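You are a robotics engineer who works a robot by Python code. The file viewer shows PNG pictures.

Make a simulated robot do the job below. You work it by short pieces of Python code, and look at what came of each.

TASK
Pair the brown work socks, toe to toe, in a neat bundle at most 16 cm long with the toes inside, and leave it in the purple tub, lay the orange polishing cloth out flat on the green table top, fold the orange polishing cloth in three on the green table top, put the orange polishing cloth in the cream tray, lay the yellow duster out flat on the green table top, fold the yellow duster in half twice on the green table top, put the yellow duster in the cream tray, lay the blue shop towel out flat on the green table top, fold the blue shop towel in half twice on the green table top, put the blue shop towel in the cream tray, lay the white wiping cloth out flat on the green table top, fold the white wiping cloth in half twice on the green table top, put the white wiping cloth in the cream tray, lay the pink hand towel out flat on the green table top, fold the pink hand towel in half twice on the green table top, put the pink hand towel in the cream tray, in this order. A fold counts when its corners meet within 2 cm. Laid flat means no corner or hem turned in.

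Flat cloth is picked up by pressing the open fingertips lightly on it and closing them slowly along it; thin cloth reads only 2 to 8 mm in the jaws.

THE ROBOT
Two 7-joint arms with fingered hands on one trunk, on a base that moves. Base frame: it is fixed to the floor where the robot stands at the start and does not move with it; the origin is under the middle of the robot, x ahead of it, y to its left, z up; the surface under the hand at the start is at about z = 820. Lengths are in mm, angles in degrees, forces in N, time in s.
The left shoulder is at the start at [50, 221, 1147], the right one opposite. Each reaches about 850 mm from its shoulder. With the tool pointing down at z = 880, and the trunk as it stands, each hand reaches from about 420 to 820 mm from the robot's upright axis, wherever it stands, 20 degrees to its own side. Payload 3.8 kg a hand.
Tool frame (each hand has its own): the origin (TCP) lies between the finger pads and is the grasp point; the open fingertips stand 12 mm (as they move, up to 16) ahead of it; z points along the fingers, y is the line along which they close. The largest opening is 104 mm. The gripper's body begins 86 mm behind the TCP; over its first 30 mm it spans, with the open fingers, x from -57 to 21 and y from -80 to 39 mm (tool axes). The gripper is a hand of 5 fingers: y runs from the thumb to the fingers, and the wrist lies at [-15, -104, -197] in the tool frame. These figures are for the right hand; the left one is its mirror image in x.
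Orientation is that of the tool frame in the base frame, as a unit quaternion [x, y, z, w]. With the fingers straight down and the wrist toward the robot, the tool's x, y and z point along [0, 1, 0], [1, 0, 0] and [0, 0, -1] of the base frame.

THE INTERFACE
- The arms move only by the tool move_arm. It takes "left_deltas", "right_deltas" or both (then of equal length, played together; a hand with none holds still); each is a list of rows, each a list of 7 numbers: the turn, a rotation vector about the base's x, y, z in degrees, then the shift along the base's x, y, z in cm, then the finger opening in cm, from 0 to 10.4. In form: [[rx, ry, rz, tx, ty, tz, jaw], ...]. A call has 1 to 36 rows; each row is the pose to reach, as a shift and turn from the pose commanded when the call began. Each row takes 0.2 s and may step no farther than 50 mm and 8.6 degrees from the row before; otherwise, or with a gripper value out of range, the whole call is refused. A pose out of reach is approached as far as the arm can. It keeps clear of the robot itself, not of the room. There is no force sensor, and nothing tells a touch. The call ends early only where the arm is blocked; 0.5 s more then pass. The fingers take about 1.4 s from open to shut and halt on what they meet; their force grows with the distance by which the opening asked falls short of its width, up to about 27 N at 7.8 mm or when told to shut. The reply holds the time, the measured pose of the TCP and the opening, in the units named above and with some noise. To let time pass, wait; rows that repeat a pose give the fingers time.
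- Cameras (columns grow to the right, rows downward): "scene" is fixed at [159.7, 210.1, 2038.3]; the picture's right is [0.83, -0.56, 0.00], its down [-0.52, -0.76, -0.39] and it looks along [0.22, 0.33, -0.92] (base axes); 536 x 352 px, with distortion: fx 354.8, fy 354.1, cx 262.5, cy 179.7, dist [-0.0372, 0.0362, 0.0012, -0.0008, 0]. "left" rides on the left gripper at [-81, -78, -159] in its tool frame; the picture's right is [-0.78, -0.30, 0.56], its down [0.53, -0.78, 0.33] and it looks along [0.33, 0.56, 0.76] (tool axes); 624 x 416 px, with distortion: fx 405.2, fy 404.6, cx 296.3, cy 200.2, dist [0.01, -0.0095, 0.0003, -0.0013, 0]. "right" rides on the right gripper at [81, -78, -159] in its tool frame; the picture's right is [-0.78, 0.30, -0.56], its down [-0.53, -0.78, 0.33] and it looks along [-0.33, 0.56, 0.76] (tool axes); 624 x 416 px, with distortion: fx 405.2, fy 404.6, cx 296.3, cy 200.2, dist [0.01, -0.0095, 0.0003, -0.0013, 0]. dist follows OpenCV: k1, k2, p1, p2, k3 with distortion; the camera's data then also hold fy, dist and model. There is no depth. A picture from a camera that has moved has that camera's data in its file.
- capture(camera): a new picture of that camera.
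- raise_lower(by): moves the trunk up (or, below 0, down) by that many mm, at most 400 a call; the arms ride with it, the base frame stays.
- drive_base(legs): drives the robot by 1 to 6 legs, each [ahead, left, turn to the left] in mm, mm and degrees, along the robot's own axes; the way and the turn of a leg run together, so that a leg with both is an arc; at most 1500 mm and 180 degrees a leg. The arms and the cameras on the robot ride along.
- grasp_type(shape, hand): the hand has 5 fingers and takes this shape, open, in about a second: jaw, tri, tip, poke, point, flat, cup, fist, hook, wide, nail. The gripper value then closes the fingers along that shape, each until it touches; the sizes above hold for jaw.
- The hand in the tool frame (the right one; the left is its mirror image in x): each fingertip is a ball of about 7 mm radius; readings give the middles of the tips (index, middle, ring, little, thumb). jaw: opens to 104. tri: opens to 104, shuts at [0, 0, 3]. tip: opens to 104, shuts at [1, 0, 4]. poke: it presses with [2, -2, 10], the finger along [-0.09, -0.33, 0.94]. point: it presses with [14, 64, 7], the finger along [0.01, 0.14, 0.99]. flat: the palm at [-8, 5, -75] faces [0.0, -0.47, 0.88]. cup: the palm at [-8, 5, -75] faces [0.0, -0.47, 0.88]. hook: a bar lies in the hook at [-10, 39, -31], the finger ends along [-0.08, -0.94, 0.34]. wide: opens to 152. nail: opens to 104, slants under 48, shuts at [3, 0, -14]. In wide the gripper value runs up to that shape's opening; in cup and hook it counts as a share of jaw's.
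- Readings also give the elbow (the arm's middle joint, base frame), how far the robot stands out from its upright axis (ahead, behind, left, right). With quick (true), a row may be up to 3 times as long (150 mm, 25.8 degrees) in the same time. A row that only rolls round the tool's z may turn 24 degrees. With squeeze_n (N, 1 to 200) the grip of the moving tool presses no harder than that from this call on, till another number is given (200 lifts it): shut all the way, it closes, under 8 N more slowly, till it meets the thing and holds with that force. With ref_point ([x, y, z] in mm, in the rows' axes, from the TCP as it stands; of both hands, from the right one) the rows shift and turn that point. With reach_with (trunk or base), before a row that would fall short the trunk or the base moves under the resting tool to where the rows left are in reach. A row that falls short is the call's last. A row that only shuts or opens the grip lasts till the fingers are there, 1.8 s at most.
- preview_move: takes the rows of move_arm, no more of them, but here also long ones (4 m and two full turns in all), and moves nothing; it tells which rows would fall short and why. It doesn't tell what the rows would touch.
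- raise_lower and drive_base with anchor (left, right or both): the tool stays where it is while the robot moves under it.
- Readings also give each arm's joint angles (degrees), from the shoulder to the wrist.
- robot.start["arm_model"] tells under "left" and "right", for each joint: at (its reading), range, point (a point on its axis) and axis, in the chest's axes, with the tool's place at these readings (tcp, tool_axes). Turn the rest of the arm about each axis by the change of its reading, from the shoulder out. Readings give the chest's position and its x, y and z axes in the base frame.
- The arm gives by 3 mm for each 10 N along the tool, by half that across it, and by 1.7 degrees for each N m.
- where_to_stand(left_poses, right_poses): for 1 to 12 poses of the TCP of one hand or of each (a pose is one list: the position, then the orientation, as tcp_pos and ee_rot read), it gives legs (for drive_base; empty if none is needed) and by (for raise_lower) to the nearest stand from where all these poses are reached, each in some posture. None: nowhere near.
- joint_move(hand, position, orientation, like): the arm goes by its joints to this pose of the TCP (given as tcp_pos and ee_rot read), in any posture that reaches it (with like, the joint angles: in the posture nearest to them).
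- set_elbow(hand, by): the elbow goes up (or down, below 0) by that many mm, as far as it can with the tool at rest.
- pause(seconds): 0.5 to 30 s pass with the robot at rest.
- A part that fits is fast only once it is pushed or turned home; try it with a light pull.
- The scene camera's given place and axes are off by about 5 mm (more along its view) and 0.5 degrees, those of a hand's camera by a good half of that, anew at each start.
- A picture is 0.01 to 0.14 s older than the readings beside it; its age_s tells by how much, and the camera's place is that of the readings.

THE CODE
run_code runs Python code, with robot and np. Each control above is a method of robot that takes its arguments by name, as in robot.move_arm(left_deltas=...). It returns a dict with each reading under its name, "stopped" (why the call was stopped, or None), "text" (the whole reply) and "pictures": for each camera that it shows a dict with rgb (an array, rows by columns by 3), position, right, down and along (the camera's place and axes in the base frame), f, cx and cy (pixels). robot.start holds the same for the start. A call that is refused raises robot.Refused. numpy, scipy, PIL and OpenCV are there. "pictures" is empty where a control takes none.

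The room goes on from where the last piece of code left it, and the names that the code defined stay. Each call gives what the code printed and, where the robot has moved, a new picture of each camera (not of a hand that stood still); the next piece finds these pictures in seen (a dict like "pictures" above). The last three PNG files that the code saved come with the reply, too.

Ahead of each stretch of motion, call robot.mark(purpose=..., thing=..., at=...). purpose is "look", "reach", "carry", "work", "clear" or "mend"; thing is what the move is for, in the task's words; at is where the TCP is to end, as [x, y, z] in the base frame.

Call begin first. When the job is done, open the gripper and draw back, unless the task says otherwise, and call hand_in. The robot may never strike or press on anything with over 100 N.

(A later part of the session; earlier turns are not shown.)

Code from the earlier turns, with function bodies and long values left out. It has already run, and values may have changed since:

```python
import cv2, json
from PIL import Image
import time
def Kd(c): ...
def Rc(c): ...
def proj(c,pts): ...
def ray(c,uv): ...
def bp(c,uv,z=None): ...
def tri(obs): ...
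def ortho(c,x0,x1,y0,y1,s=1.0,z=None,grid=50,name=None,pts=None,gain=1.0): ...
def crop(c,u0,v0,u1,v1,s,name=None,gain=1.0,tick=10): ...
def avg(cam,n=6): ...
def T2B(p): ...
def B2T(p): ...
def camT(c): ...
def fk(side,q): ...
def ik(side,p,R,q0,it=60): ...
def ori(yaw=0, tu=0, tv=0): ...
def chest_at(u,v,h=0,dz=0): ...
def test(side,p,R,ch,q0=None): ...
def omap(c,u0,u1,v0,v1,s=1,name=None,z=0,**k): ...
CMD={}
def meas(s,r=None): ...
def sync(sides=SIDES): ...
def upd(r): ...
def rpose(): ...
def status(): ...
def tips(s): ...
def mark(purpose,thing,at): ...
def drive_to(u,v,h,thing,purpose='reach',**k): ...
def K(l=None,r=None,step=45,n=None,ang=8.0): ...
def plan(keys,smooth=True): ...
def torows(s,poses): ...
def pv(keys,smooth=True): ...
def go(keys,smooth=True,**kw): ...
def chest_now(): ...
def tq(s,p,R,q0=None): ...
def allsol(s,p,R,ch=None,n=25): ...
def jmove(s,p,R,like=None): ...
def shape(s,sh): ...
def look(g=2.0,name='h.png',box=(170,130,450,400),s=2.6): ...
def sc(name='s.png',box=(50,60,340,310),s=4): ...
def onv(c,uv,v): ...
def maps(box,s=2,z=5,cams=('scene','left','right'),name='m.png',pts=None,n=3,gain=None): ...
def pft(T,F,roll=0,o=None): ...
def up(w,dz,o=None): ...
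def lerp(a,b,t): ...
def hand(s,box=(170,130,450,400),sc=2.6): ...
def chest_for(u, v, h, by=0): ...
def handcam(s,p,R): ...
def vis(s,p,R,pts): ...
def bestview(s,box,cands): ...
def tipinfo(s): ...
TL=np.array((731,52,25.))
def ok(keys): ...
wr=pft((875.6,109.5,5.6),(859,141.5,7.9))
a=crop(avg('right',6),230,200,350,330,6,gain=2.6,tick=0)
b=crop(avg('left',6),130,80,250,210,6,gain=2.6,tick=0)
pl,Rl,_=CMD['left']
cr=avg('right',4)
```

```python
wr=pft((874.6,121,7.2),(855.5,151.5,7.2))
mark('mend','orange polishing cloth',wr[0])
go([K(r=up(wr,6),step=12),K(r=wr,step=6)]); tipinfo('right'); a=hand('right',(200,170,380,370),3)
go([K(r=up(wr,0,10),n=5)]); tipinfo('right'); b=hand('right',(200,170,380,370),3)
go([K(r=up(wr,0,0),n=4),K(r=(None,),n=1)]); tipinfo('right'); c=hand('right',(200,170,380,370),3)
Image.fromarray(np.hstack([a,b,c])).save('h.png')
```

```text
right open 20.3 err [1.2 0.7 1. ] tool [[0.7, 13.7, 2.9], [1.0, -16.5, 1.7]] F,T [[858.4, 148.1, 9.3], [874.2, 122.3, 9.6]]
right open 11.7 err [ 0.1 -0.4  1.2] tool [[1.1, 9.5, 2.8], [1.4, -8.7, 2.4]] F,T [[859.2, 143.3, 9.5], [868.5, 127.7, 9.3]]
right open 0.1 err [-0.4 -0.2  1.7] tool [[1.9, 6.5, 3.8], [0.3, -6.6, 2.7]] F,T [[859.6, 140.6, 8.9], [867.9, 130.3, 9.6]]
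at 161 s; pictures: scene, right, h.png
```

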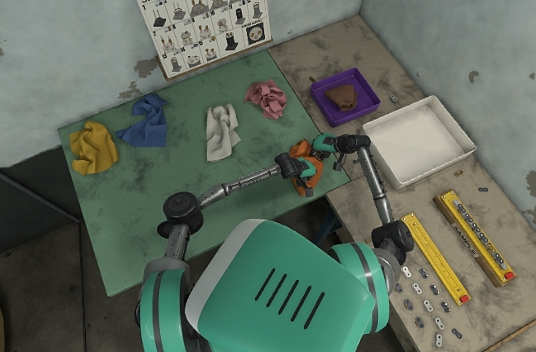

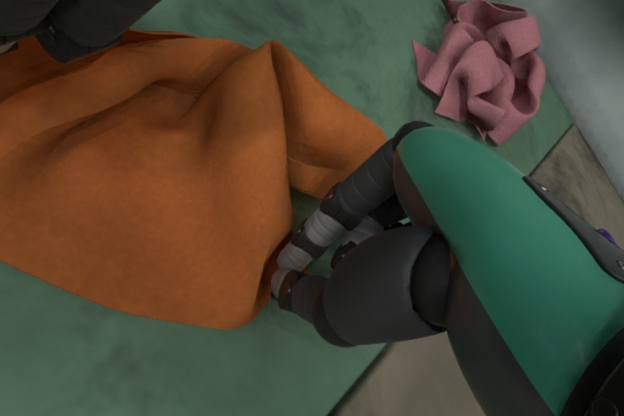

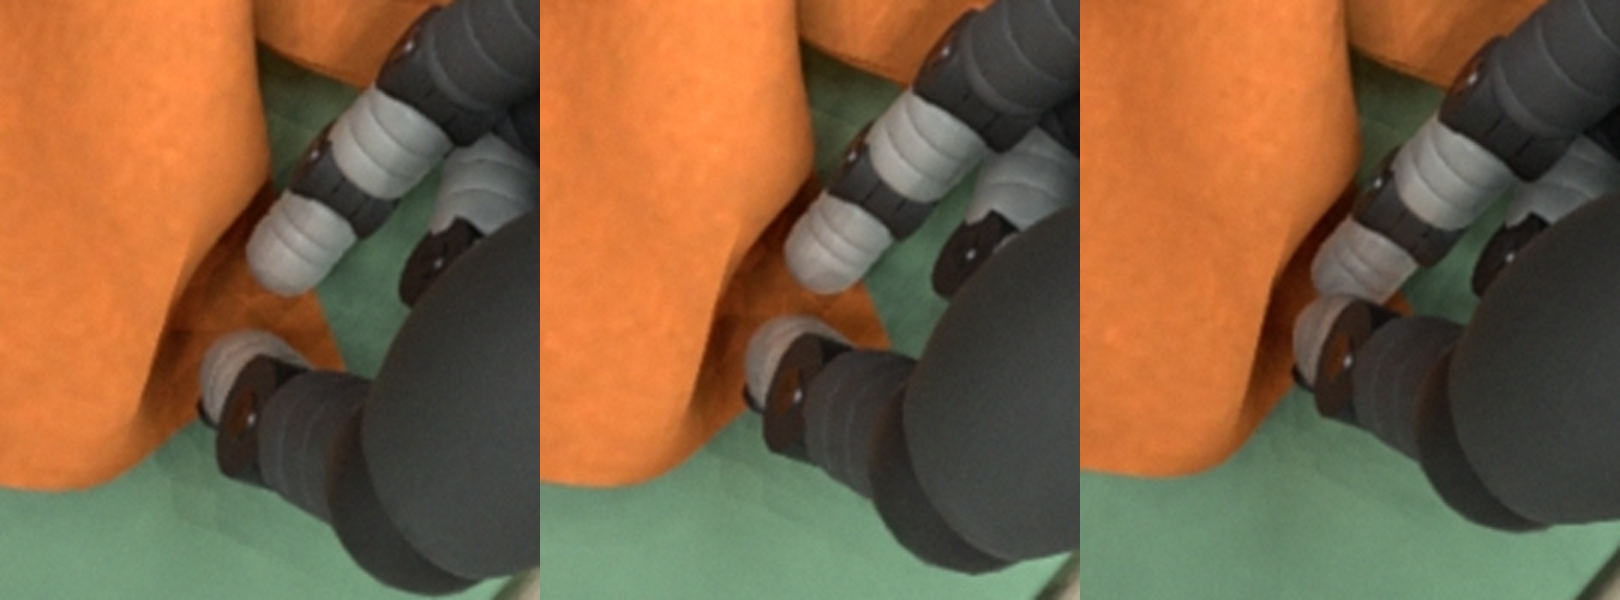

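```python
go([K(r=up(wr,20,0),step=7)]); tipinfo('right'); look(box=(150,150,430,400))
```

```text
right open 0.1 err [ 0.3 -0.3  0.6] tool [[1.4, 2.2, 4.2], [-1.2, -7.2, 4.5]] F,T [[863.0, 137.1, 27.3], [870.2, 130.5, 26.7]]
at 164 s; pictures: scene, right, h.png
```

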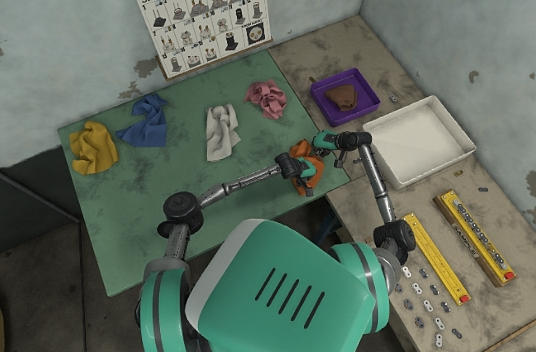

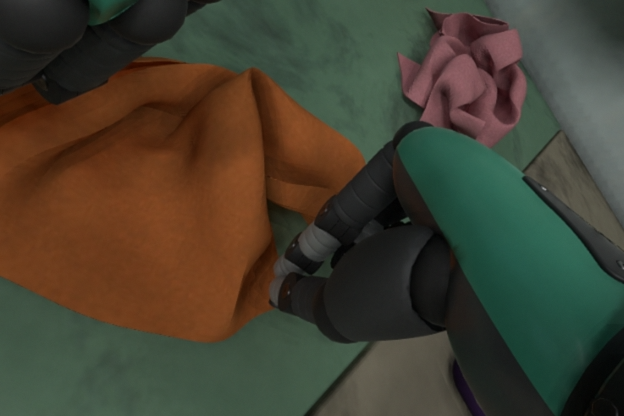

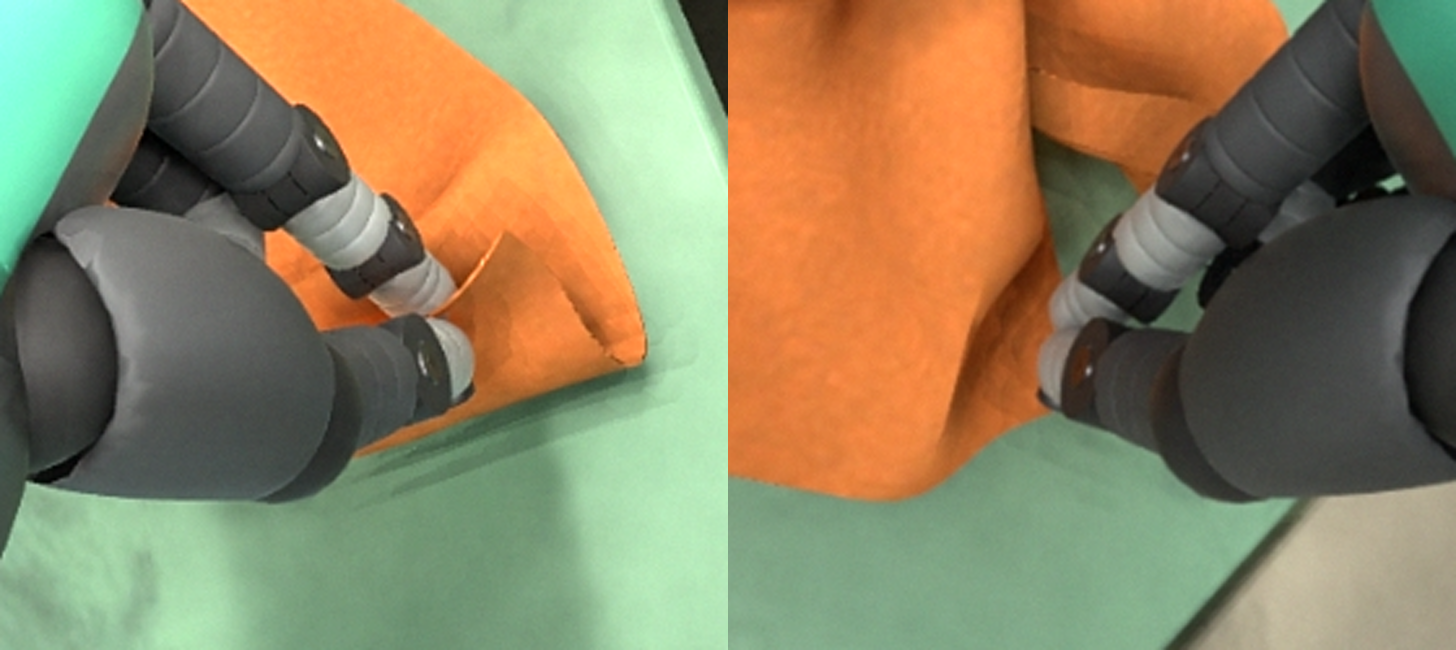

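```python
mark('carry','orange polishing cloth',(560,150,385))
keys=[K(l=((725,65,130),ori(-78,5,0)),r=((885,120,80),None,45),step=25),K(l=((660,110,290),ori(-60,20,15)),r=((900,90,130),ori(15,0,0),60),step=35),K(l=((570,150,385),ori(-45,30,30)),step=35)]
if ok(keys):
    go(keys); tipinfo('left'); status(); sc(box=(150,60,400,300))
```

```text
left open 0.0 err [-1.  -0.7 -0.9] tool [[-3.0, 7.3, 4.8], [0.1, -6.5, 3.4]] F,T [[577.3, 153.3, 385.5], [567.2, 147.6, 377.2]]
t 167.6 robot uvh [ 430.2 -292.   -18. ] chest [ 424. -304.  414.] pitch 3.5 out [564.0, 380.0, 476.0, 521.0]
left [569.  149.3 384.1] err [-1.  -0.7 -0.9] 0.3 open 0.0 tip q [ 70.  46. -58. 137.  22. -66.  60.] elb [108.  60. 339.]
right [899.3  90.2 130.1] err [-0.7  0.2  0.1] 0.2 open 59.5 tip q [ 22.  52.  -9.  99.  68. -72. -20.] elb [ 891. -322.  247.]
at 168 s; pictures: scene, right, left, s.png
```

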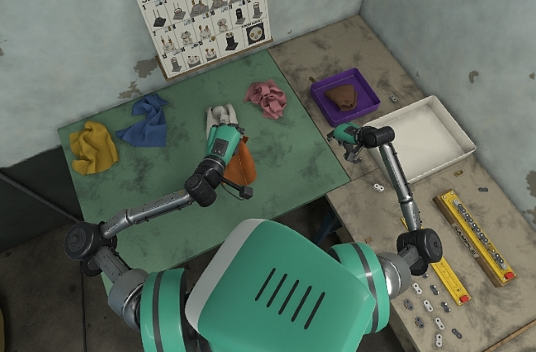

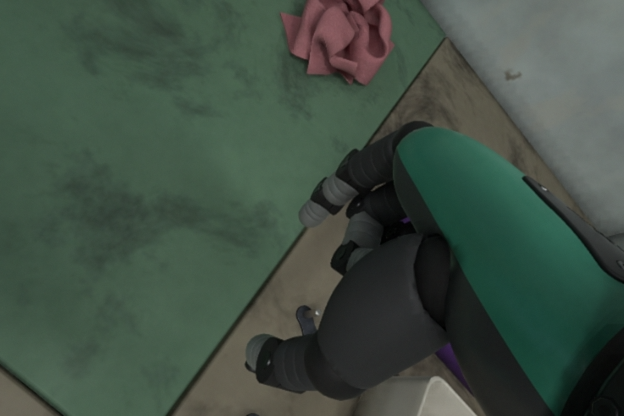

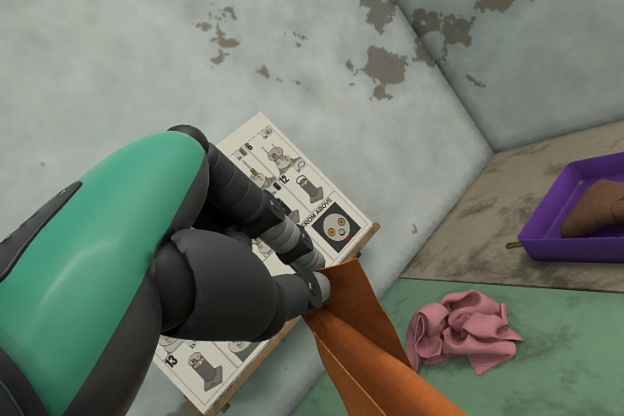

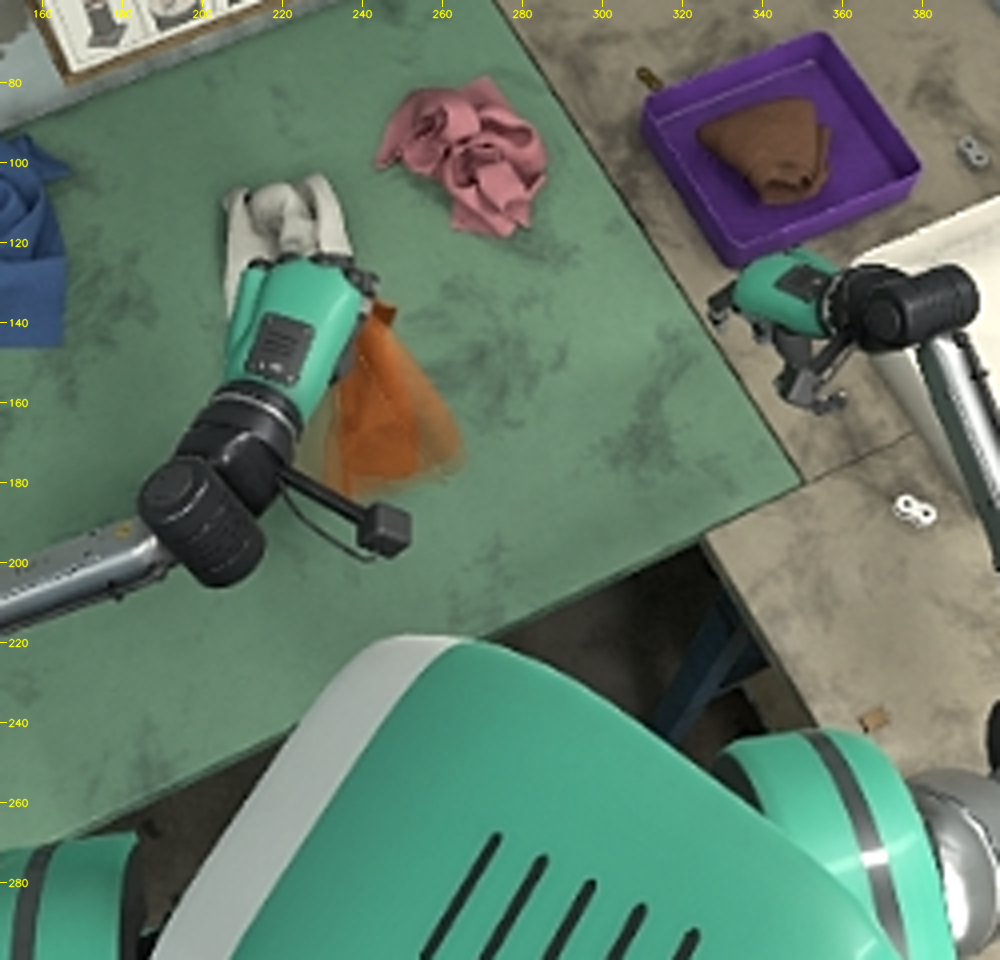

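```python
drive_to(320,-310,0,'orange polishing cloth','carry'); status()
mark('reach','orange polishing cloth',(500,150,150))
keys=[K(r=((520,150,160),ori(0,-70,0),45),step=30)]
if ok(keys):
    go(keys); status()
    for i in range(3): time.sleep(1.5); robot.capture(camera='right')
    cr=avg('right',1); crop(cr,0,0,400,416,2.4,'a.png',gain=2,tick=20); cs=avg('scene',1); crop(cs,110,130,250,270,7,'b.png',gain=1.3)
```

```text
t 170.7 robot uvh [ 319.8 -314.7    0.3] chest [ 314. -324.  415.] pitch 3.5 out [564.0, 355.0, 477.0, 520.0]
left [312.2 153.3 383.8] err [0. 0. 0.] 0.0 open 0.0 tip q [ 70.  46. -58. 137.  22. -66.  60.] elb [-98. -73. 338.]
right [644.3 199.5 131.5] err [0. 0. 0.] 0.0 open 60.1 tip q [ 22.  52.  -9.  99.  68. -72. -20.] elb [ 761. -194.  249.]
t 173.5 robot uvh [ 320.2 -314.5    0.2] chest [ 316. -322.  415.] pitch 3.5 out [514.0, 355.0, 476.0, 459.0]
left [314.4 153.5 385. ] err [2.2 0.2 1.2] 0.1 open 0.0 tip q [ 70.  46. -58. 137.  22. -66.  60.] elb [-98. -73. 338.]
right [522.5 150.3 158.9] err [ 2.5  0.3 -1.1] 0.4 open 45.3 tip q [ -2.  29.  12. 106.  93. -60.  14.] elb [ 684. -279.  160.]
at 177 s; pictures: scene, right, left, a.png, b.png
```

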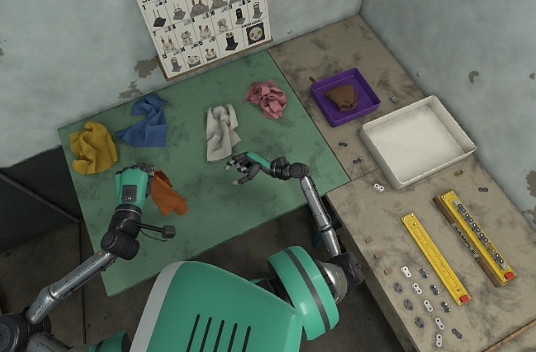

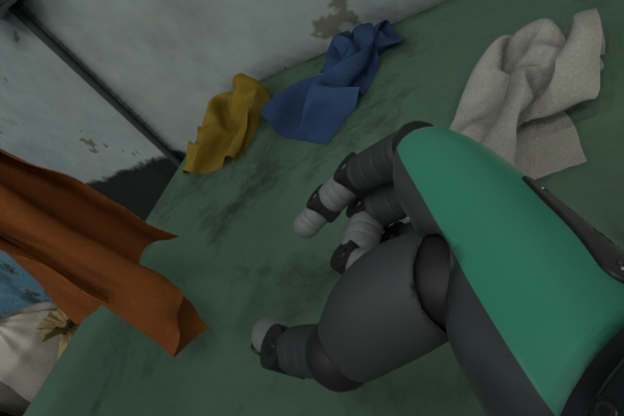

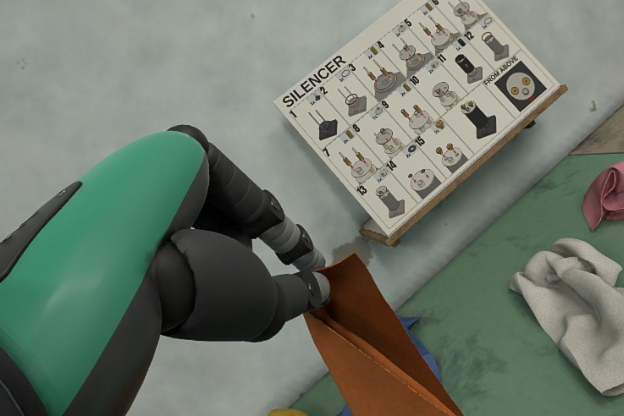

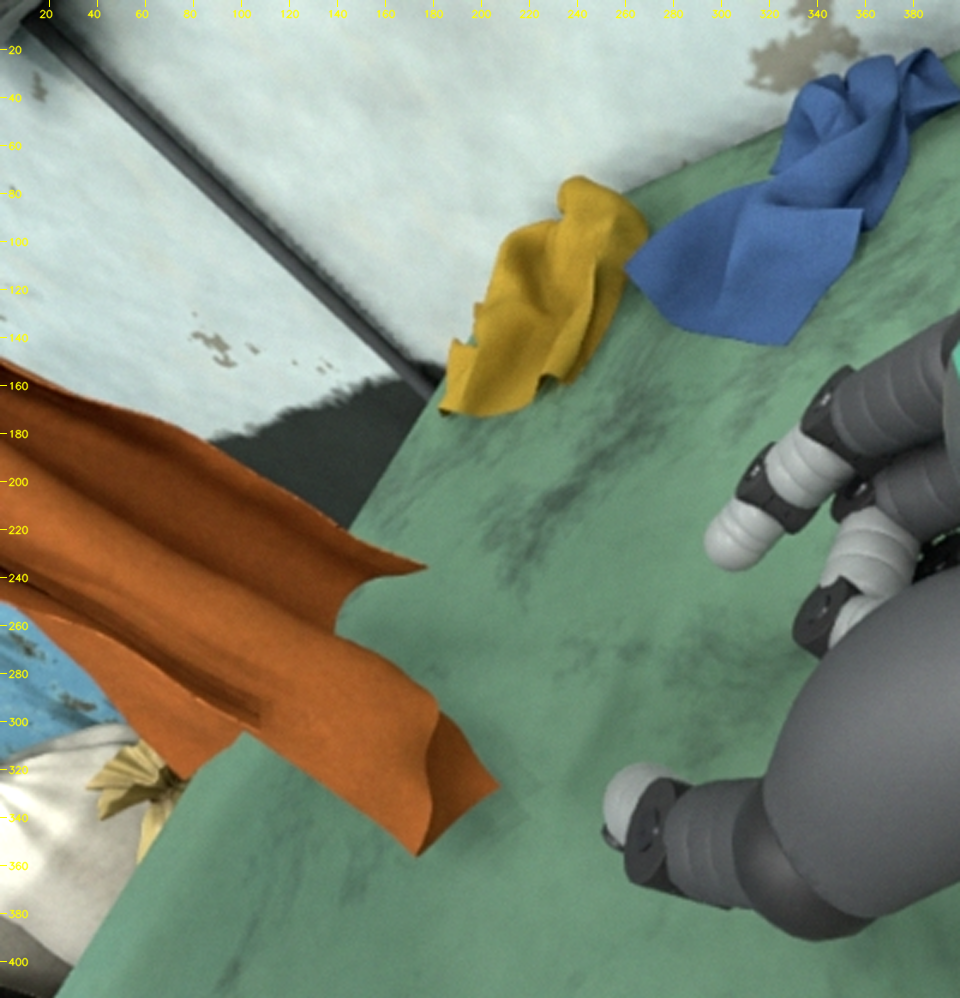

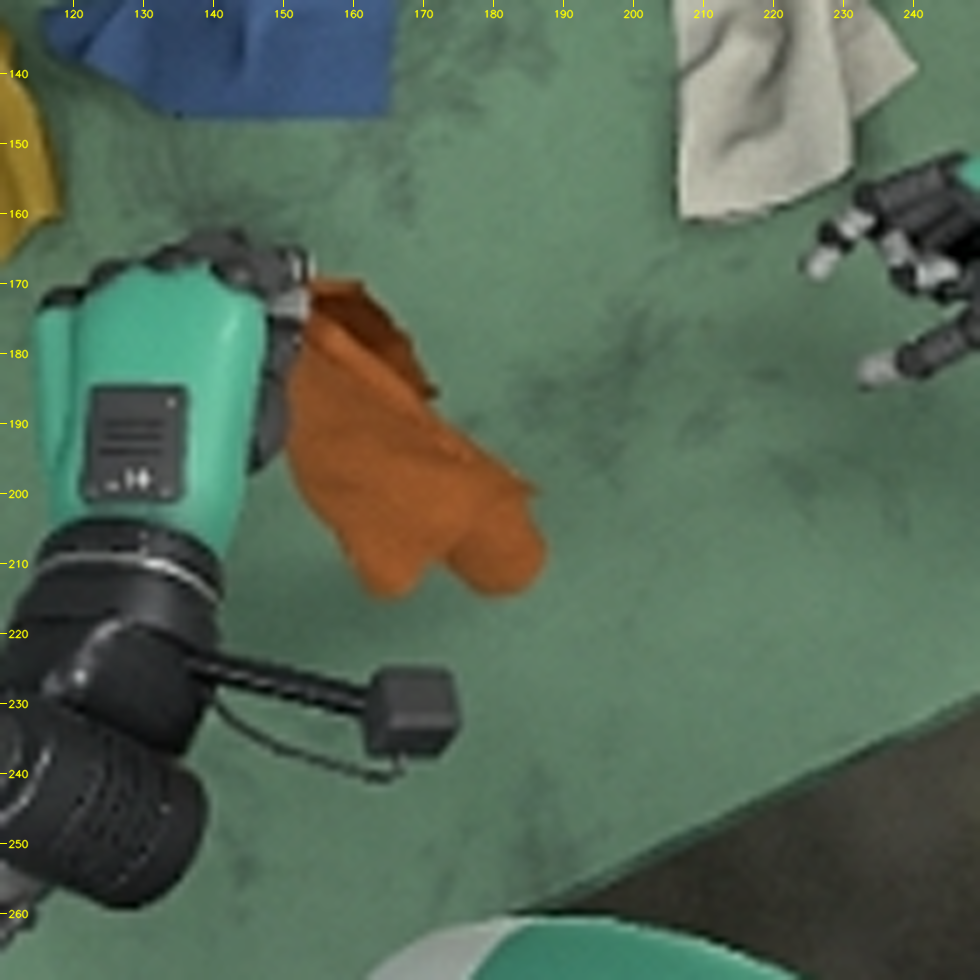

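```python
def still(cam='right',n=3):
    ims=[];ts=[]
    for i in range(n):
        r=robot.capture(camera=cam); ims.append(cv2.GaussianBlur(r['pictures'][cam]['rgb'].astype(float),(0,0),1.2)); ts.append(r.get('t'))
    print(ts,[int((np.abs(ims[i+1]-ims[i]).max(2)>14).sum()) for i in range(n-1)])
still()
cr=avg('right',3);cs=avg('scene',4)
def epi(c1,uv,c2,zs):
    c1=camT(c1);c2=camT(c2); P=np.array([bp(c1,[uv],z)[0] for z in zs]); return np.c_[P.round(),proj(c2,P).round(1)]
print(epi(cr,(177,236),cs,[60,80,100,120,140]))
print(epi(cr,(207,327),cs,[20,40,60,80]))
crop(cr,0,140,240,380,4,'a.png',gain=2.2,tick=20);crop(cs,140,160,200,220,14,'b.png',gain=1.6,tick=5);
```

```text
[None, None, None] [0, 0]
[[236.  269.   60.  145.2 192.7]
 [272.  252.   80.  154.9 190.5]
 [308.  234.  100.  164.9 188.3]
 [344.  217.  120.  175.3 185.9]
 [379.  200.  140.  185.9 183.5]]
[[308.  177.   20.  176.3 210.1]
 [333.  169.   40.  182.5 207.2]
 [358.  161.   60.  188.9 204.2]
 [383.  153.   80.  195.5 201.1]]
at 177 s; pictures: a.png, b.png
```

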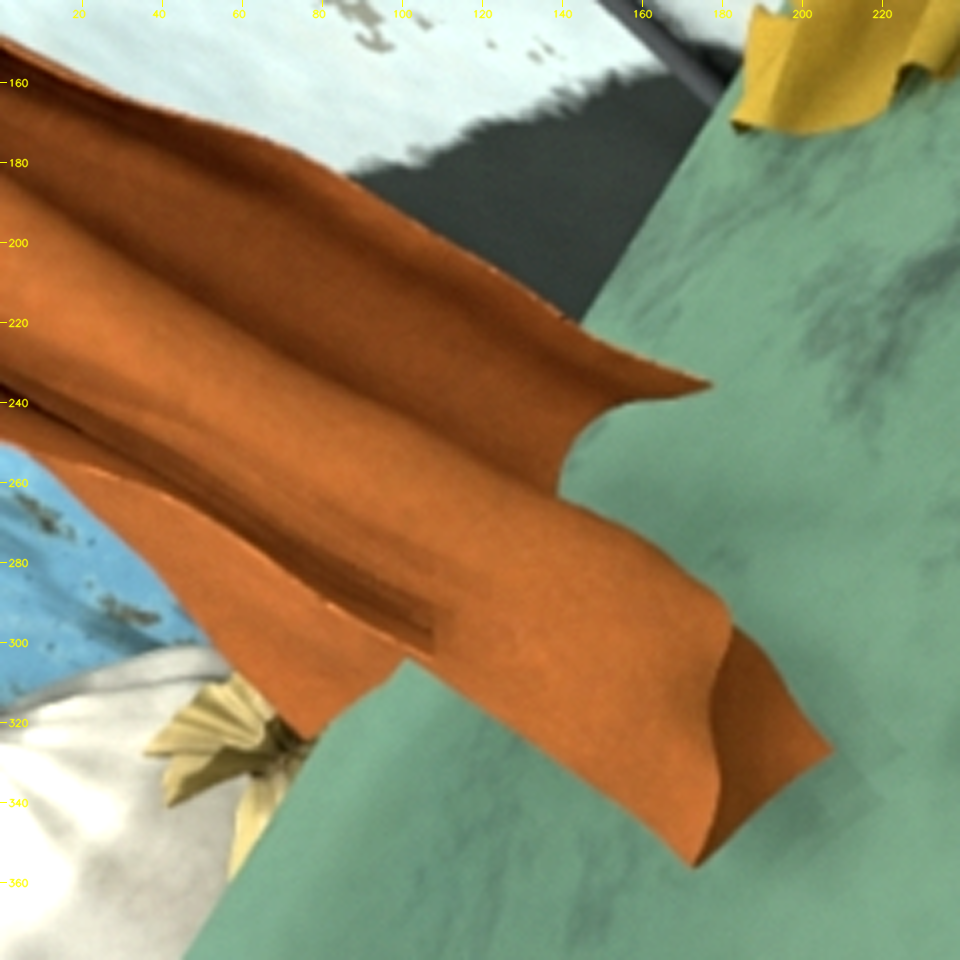

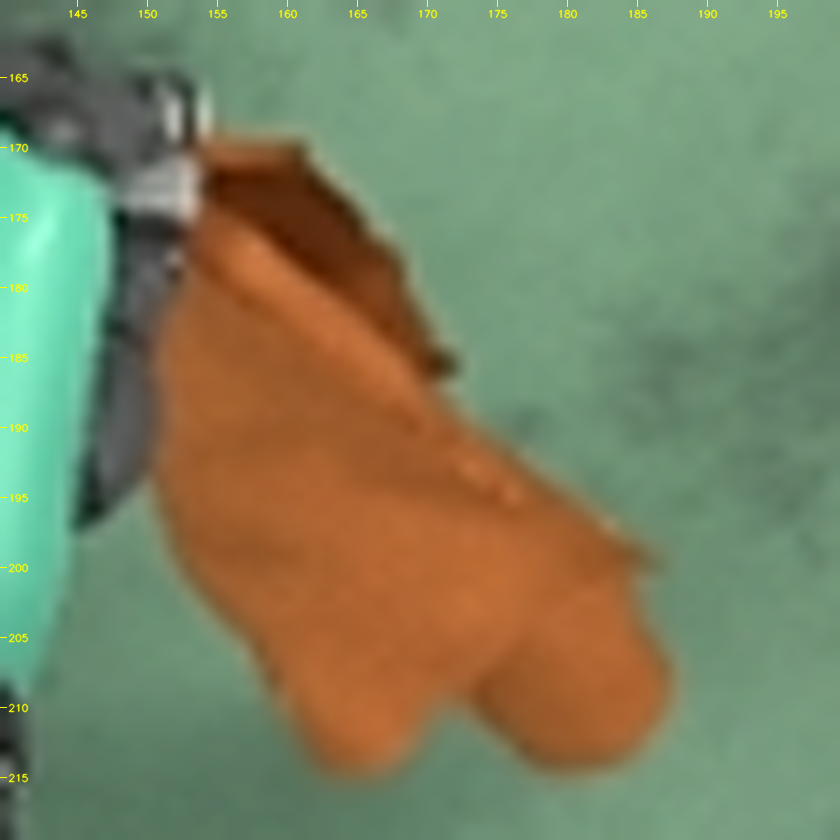

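```python
Pc,e=tri([(camT(cr),(177,236)),(camT(cs),(172,186))]);print(Pc,e)
print('R',tri([(camT(cr),(106,302)),(camT(cs),(186,200))]))
Rg=ori(-25,-66,31); cr0=cr
tgt=Pc+np.array([0,0,14])+Rg[:,2]*8
mark('reach','orange polishing cloth',tgt)
keys=[K(r=(tgt-Rg[:,2]*55,Rg,32),step=25)]
if ok(keys):
    go(keys); tipinfo('right'); cr=avg('right',3); crop(cr,60,100,380,400,3.2,'a.png',gain=2.2,tick=20)
    print(proj(camT(cr),[Pc,tgt]))
```

```text
[333.07191791 223.28755179 114.51871086] [1.1, 1.1]
R (array([359.05175632, 138.93455848, 152.9457539 ]), [1.5, 1.5])
right open 31.7 err [ 0.9 -1.3 -1.3] tool [[-0.2, 23.3, 4.0], [-0.7, -23.8, 3.5]] F,T [[381.2, 225.5, 139.9], [361.6, 182.7, 139.1]]
[[258.85505905 305.53918448]
 [236.72913296 295.97837946]]
at 179 s; pictures: scene, right, a.png
```

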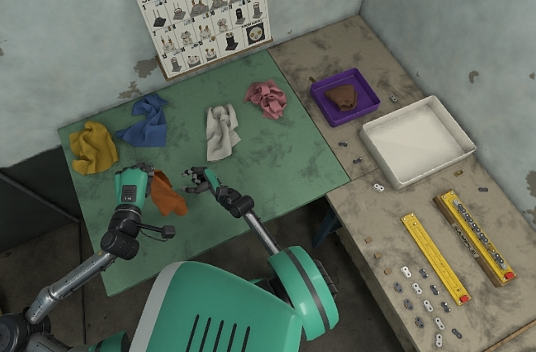

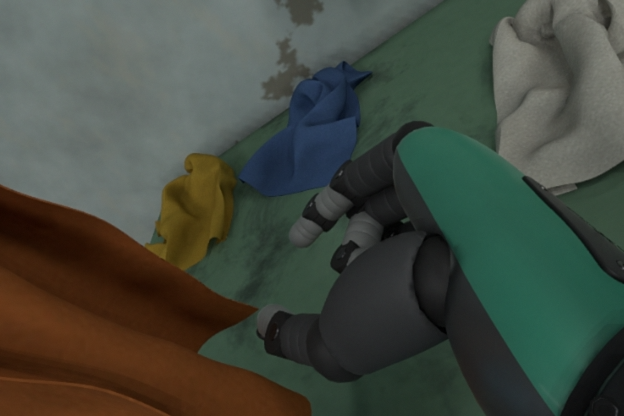

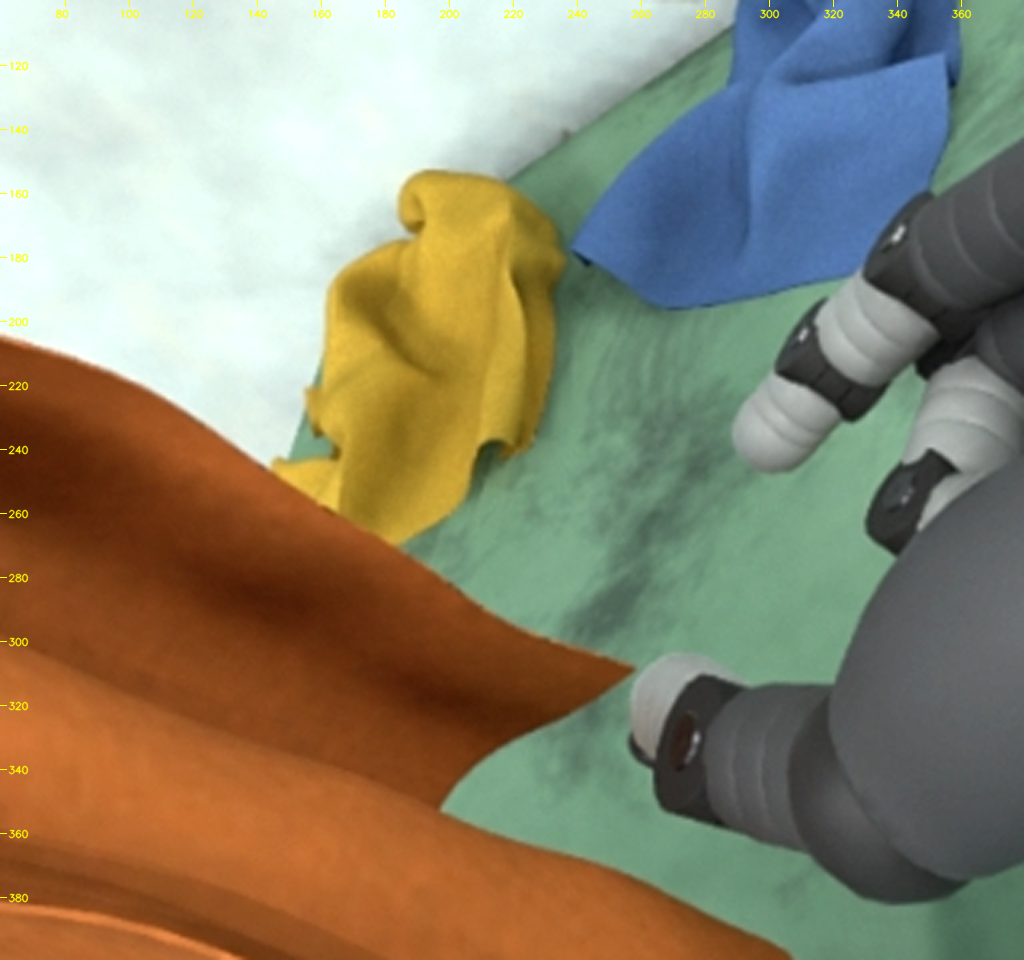

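```python
def curve3d(cA,ptsA,cB,polyB,rng_=(100,600)):
    cA=camT(cA);cB=camT(cB); polyB=np.array(polyB,float)
    dense=np.concatenate([np.linspace(polyB[i],polyB[i+1],40) for i in range(len(polyB)-1)]); out=[]
    for uv in ptsA:
        t=np.arange(*rng_,0.5); X=cA['position']+t[:,None]*ray(cA,[uv])[0]; q=proj(cB,X)
        d=np.linalg.norm(q[:,None]-dense[None],axis=2).min(1); i=d.argmin(); out.append(np.r_[X[i],d[i]])
    return np.array(out).round(1)
print(tri([(camT(cr0),(177,236)),(camT(cr),(258,308))]))
print(curve3d(cr,[(240,303),(225,297),(200,281),(165,261),(120,228)],cr0,[(177,236),(160,230),(145,220),(120,204),(100,191),(70,176),(30,165)],(150,350)))
print(curve3d(cr,[(245,316),(235,323),(215,334),(205,343),(198,352)],cr0,[(177,236),(165,238.5),(155,240),(147,244),(141,252),(139,262)],(150,350)))
```

```text
(array([331.46642873, 222.99086092, 113.29170133]), [0.0, 0.0])
[[330.5 218.6 127.7   0.1]
 [327.6 218.7 136.8   0.1]
 [328.4 216.8 156.4   0. ]
 [327.  215.6 178.5   0.1]
 [335.5 207.4 209.2   0.1]]
[[311.8 232.4 102.3   0. ]
 [337.1 197.9 137.5   0. ]
 [254.1 259.1  71.    0. ]
 [294.9 213.6 116.9   0.1]
 [284.9 213.7 112.4   0.1]]
at 179 s; pictures: none, as the robot has not moved
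```

```python
Rg=ori(12,-72,-15); pin=np.array((317,217,127.5)); tgt=pin-Rg[:,2]*3.6
keys=[K(r=(tgt-Rg[:,2]*38,Rg,27),step=15),K(r=(tgt,),step=10)]
if ok(keys):
    go(keys); tipinfo('right'); a=hand('right',(170,170,400,400),3)
    go([K(r=(None,None,0),n=5),K(r=(None,),n=1)],squeeze_n=8); tipinfo('right'); b=hand('right',(170,170,400,400),3)
    Image.fromarray(np.hstack([a,b])).save('h.png')
```

```text
right open 26.1 err [ 2.  -0.3 -1.3] tool [[0.0, 21.1, 4.2], [-0.4, -21.9, 2.9]] F,T [[314.0, 237.2, 126.1], [324.2, 195.4, 125.9]]
right open 2.1 err [ 2.2 -0.2 -1.5] tool [[1.9, 3.9, 2.4], [1.0, -5.7, 2.1]] F,T [[319.0, 220.7, 128.2], [321.5, 211.5, 127.4]]
at 186 s; pictures: scene, right, h.png
```

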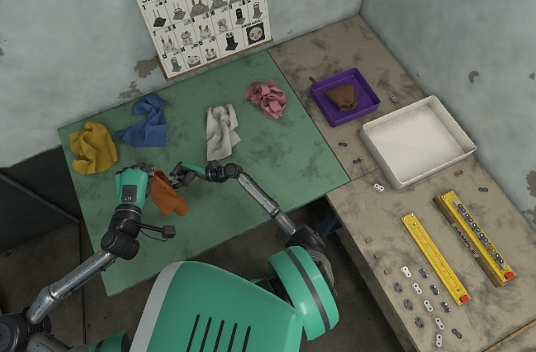

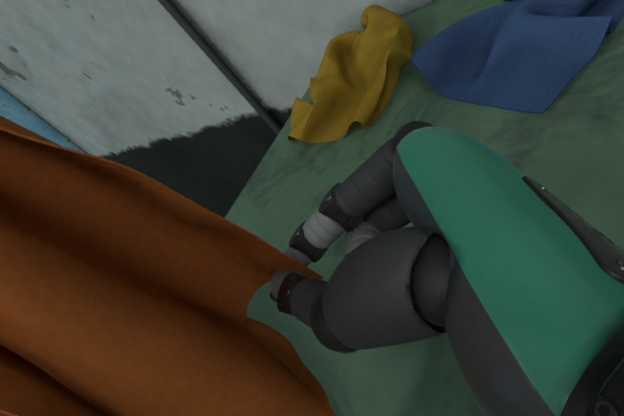

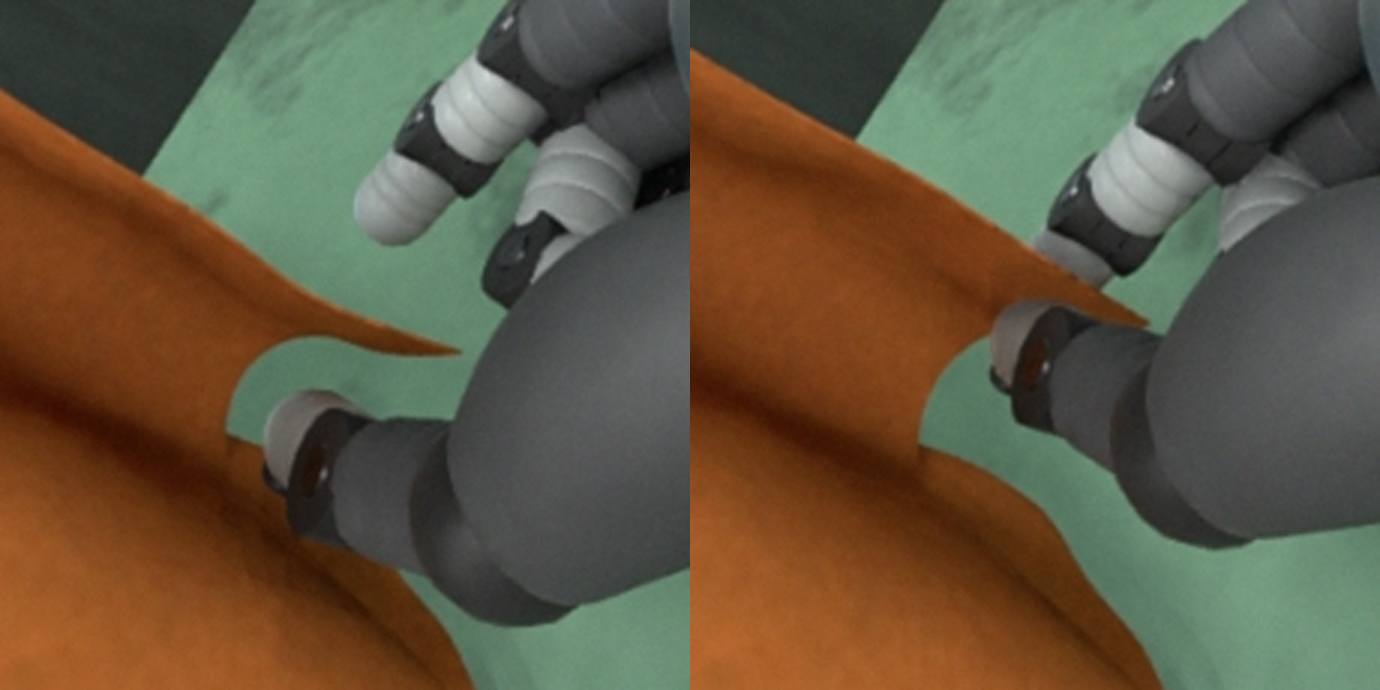

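```python
mark('work','orange polishing cloth',(440,220,300))
go([K(r=((350,222,145),ori(8,-62,-10)),step=12)]); tipinfo('right'); Image.fromarray(hand('right',(100,130,400,400),3)).save('h.png')
```

```text
right open 2.1 err [ 2.5  1.4 -1.9] tool [[1.9, 3.9, 2.4], [1.0, -5.7, 2.1]] F,T [[348.9, 226.9, 143.7], [351.0, 217.5, 143.1]]
at 187 s; pictures: scene, right, h.png
```

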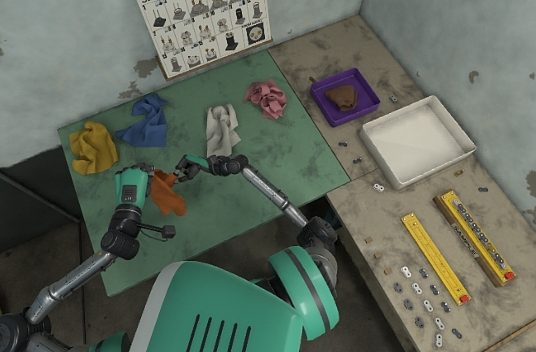

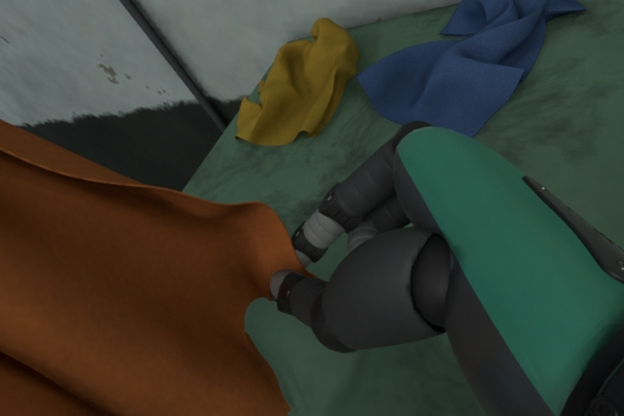

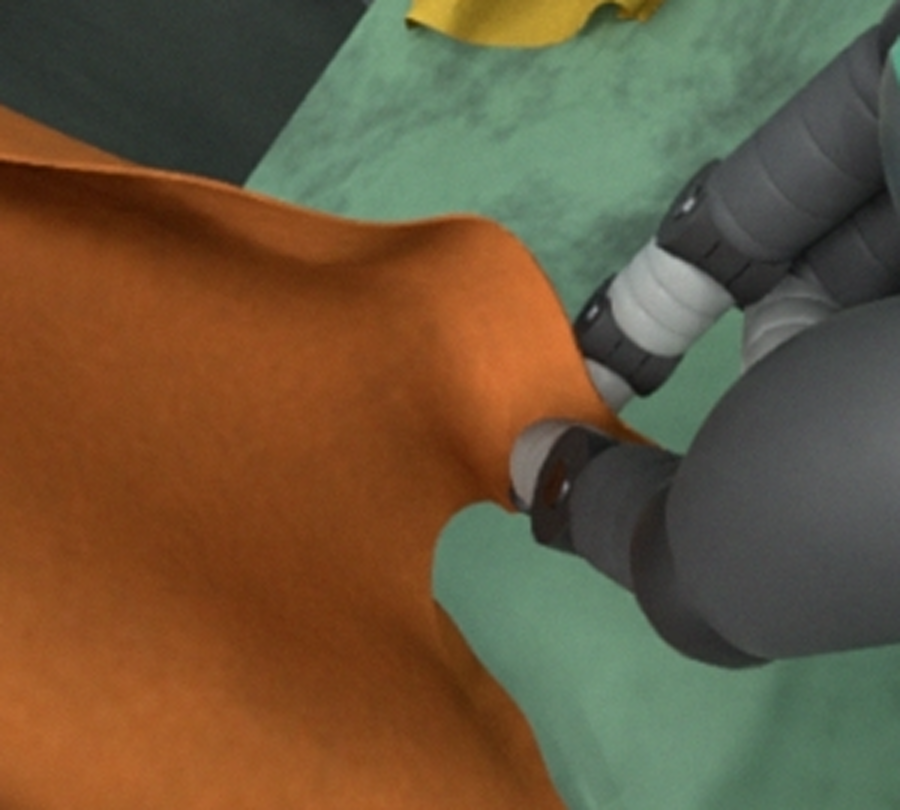

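```python
keys=[K(l=((270,200,370),ori(-35,35,28)),r=((410,250,210),ori(4,-45,5)),step=25),
      K(l=((200,300,330),ori(-20,42,22)),r=((440,310,295),ori(0,-22,22)),step=25),
      K(l=((183,385,305),ori(-15,45,22)),r=((436,385,305),ori(0,-15,28)),step=20)]
lay=[K(l=((183,365,272),),r=((436,365,272),),step=18),K(l=((183,240,165),ori(-18,40,25)),r=((436,240,165),ori(0,-12,32)),step=25),K(l=((183,98,24),ori(-25,33,28)),r=((436,92,20),ori(5,-10,38)),step=22)]
if ok(keys+lay):
    go(keys); tipinfo('left');tipinfo('right'); time.sleep(2); sc(box=(80,80,280,280),s=5)
```

```text
left open 0.0 err [1.8 0.9 1.5] tool [[-3.5, 3.9, 3.5], [4.2, -4.0, 3.6]] F,T [[190.0, 389.1, 308.2], [184.0, 385.2, 299.7]]
right open 2.2 err [ 2.3 -0.6 -1.4] tool [[1.9, 3.9, 2.4], [1.0, -5.7, 2.1]] F,T [[436.1, 388.8, 303.9], [436.5, 380.2, 299.4]]
at 193 s; pictures: scene, right, left, s.png
```

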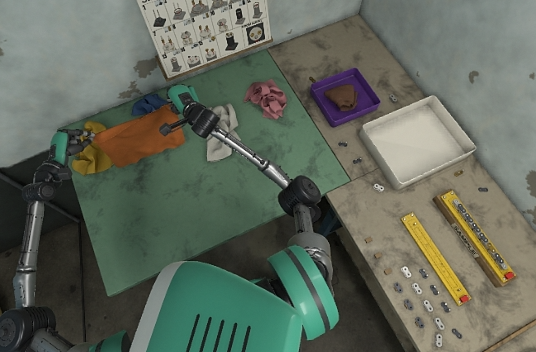

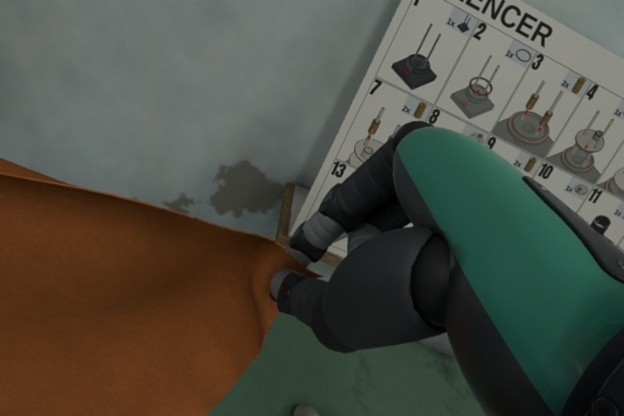

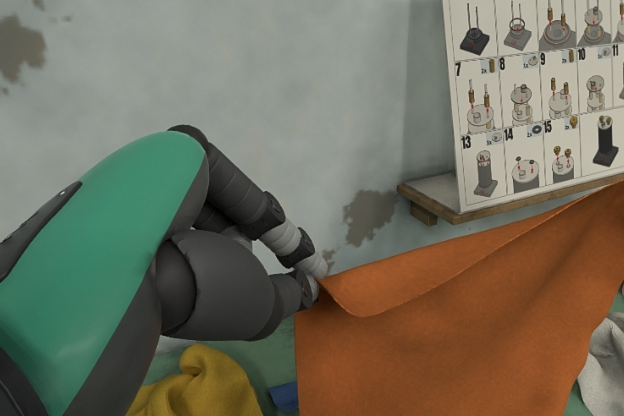

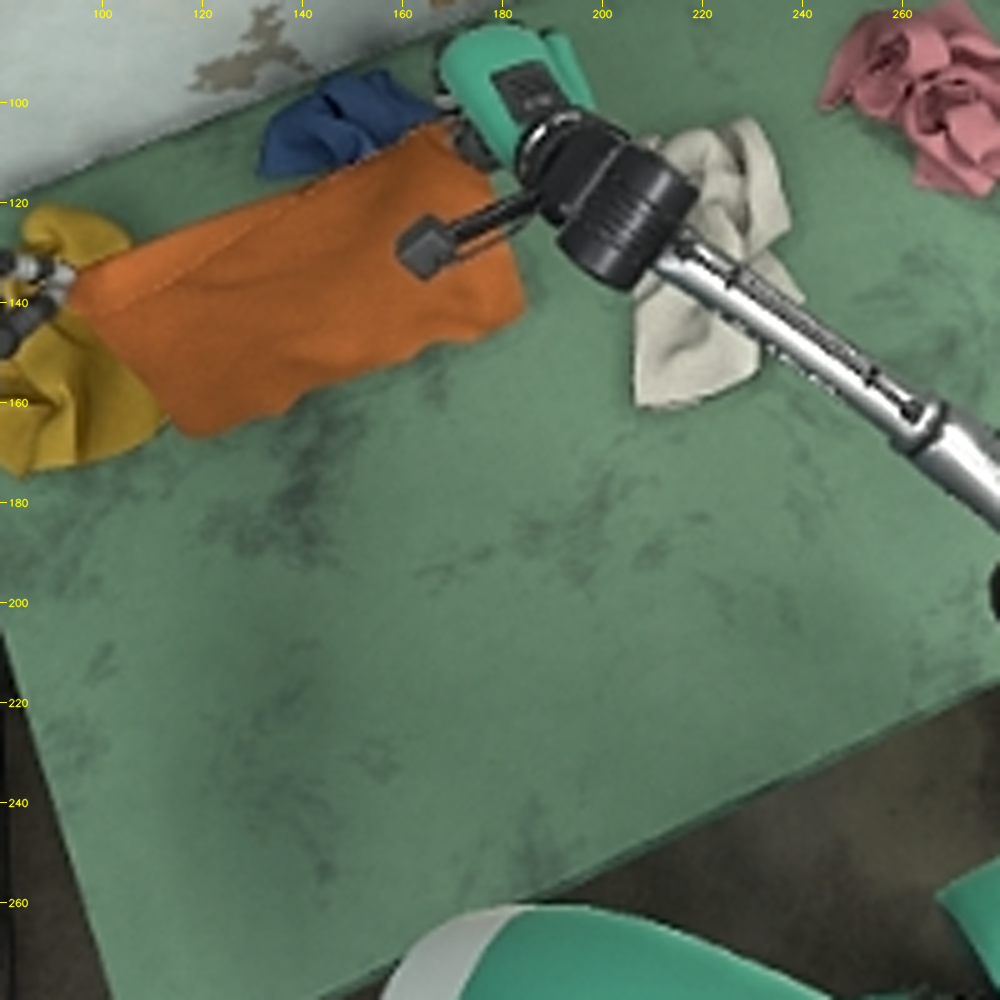

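```python
cs=avg('scene',2); print(onv(cs,[(116,166),(150,154),(184,141)],385).round())
mark('work','orange polishing cloth',(435,100,45))
lay=[K(l=((183,365,272),),r=((436,365,272),),step=18),K(l=((184,240,170),ori(-18,40,20)),r=((435,240,170),ori(0,-12,30)),step=25),K(l=((187,108,50),ori(-20,35,18)),r=((433,100,45),ori(5,-10,35)),step=22)]
if ok(lay):
    go(lay); tipinfo('left');tipinfo('right'); cs=maps((100,520,20,440),2.2,z=2,cams=('scene',))
```

```text
[[184. 385. 108.]
 [305. 385.  95.]
 [433. 385.  88.]]
left open 0.0 err [0.7 1.1 1.2] tool [[-4.6, 2.2, 4.7], [6.5, -3.1, 1.9]] F,T [[194.4, 110.4, 50.6], [182.9, 109.6, 45.5]]
right open 1.9 err [ 2.8 -0.2 -1.9] tool [[1.9, 3.9, 2.4], [0.8, -5.8, 2.1]] F,T [[433.3, 104.0, 43.7], [434.8, 96.1, 38.1]]
at 199 s; pictures: scene, right, left, m.png
```

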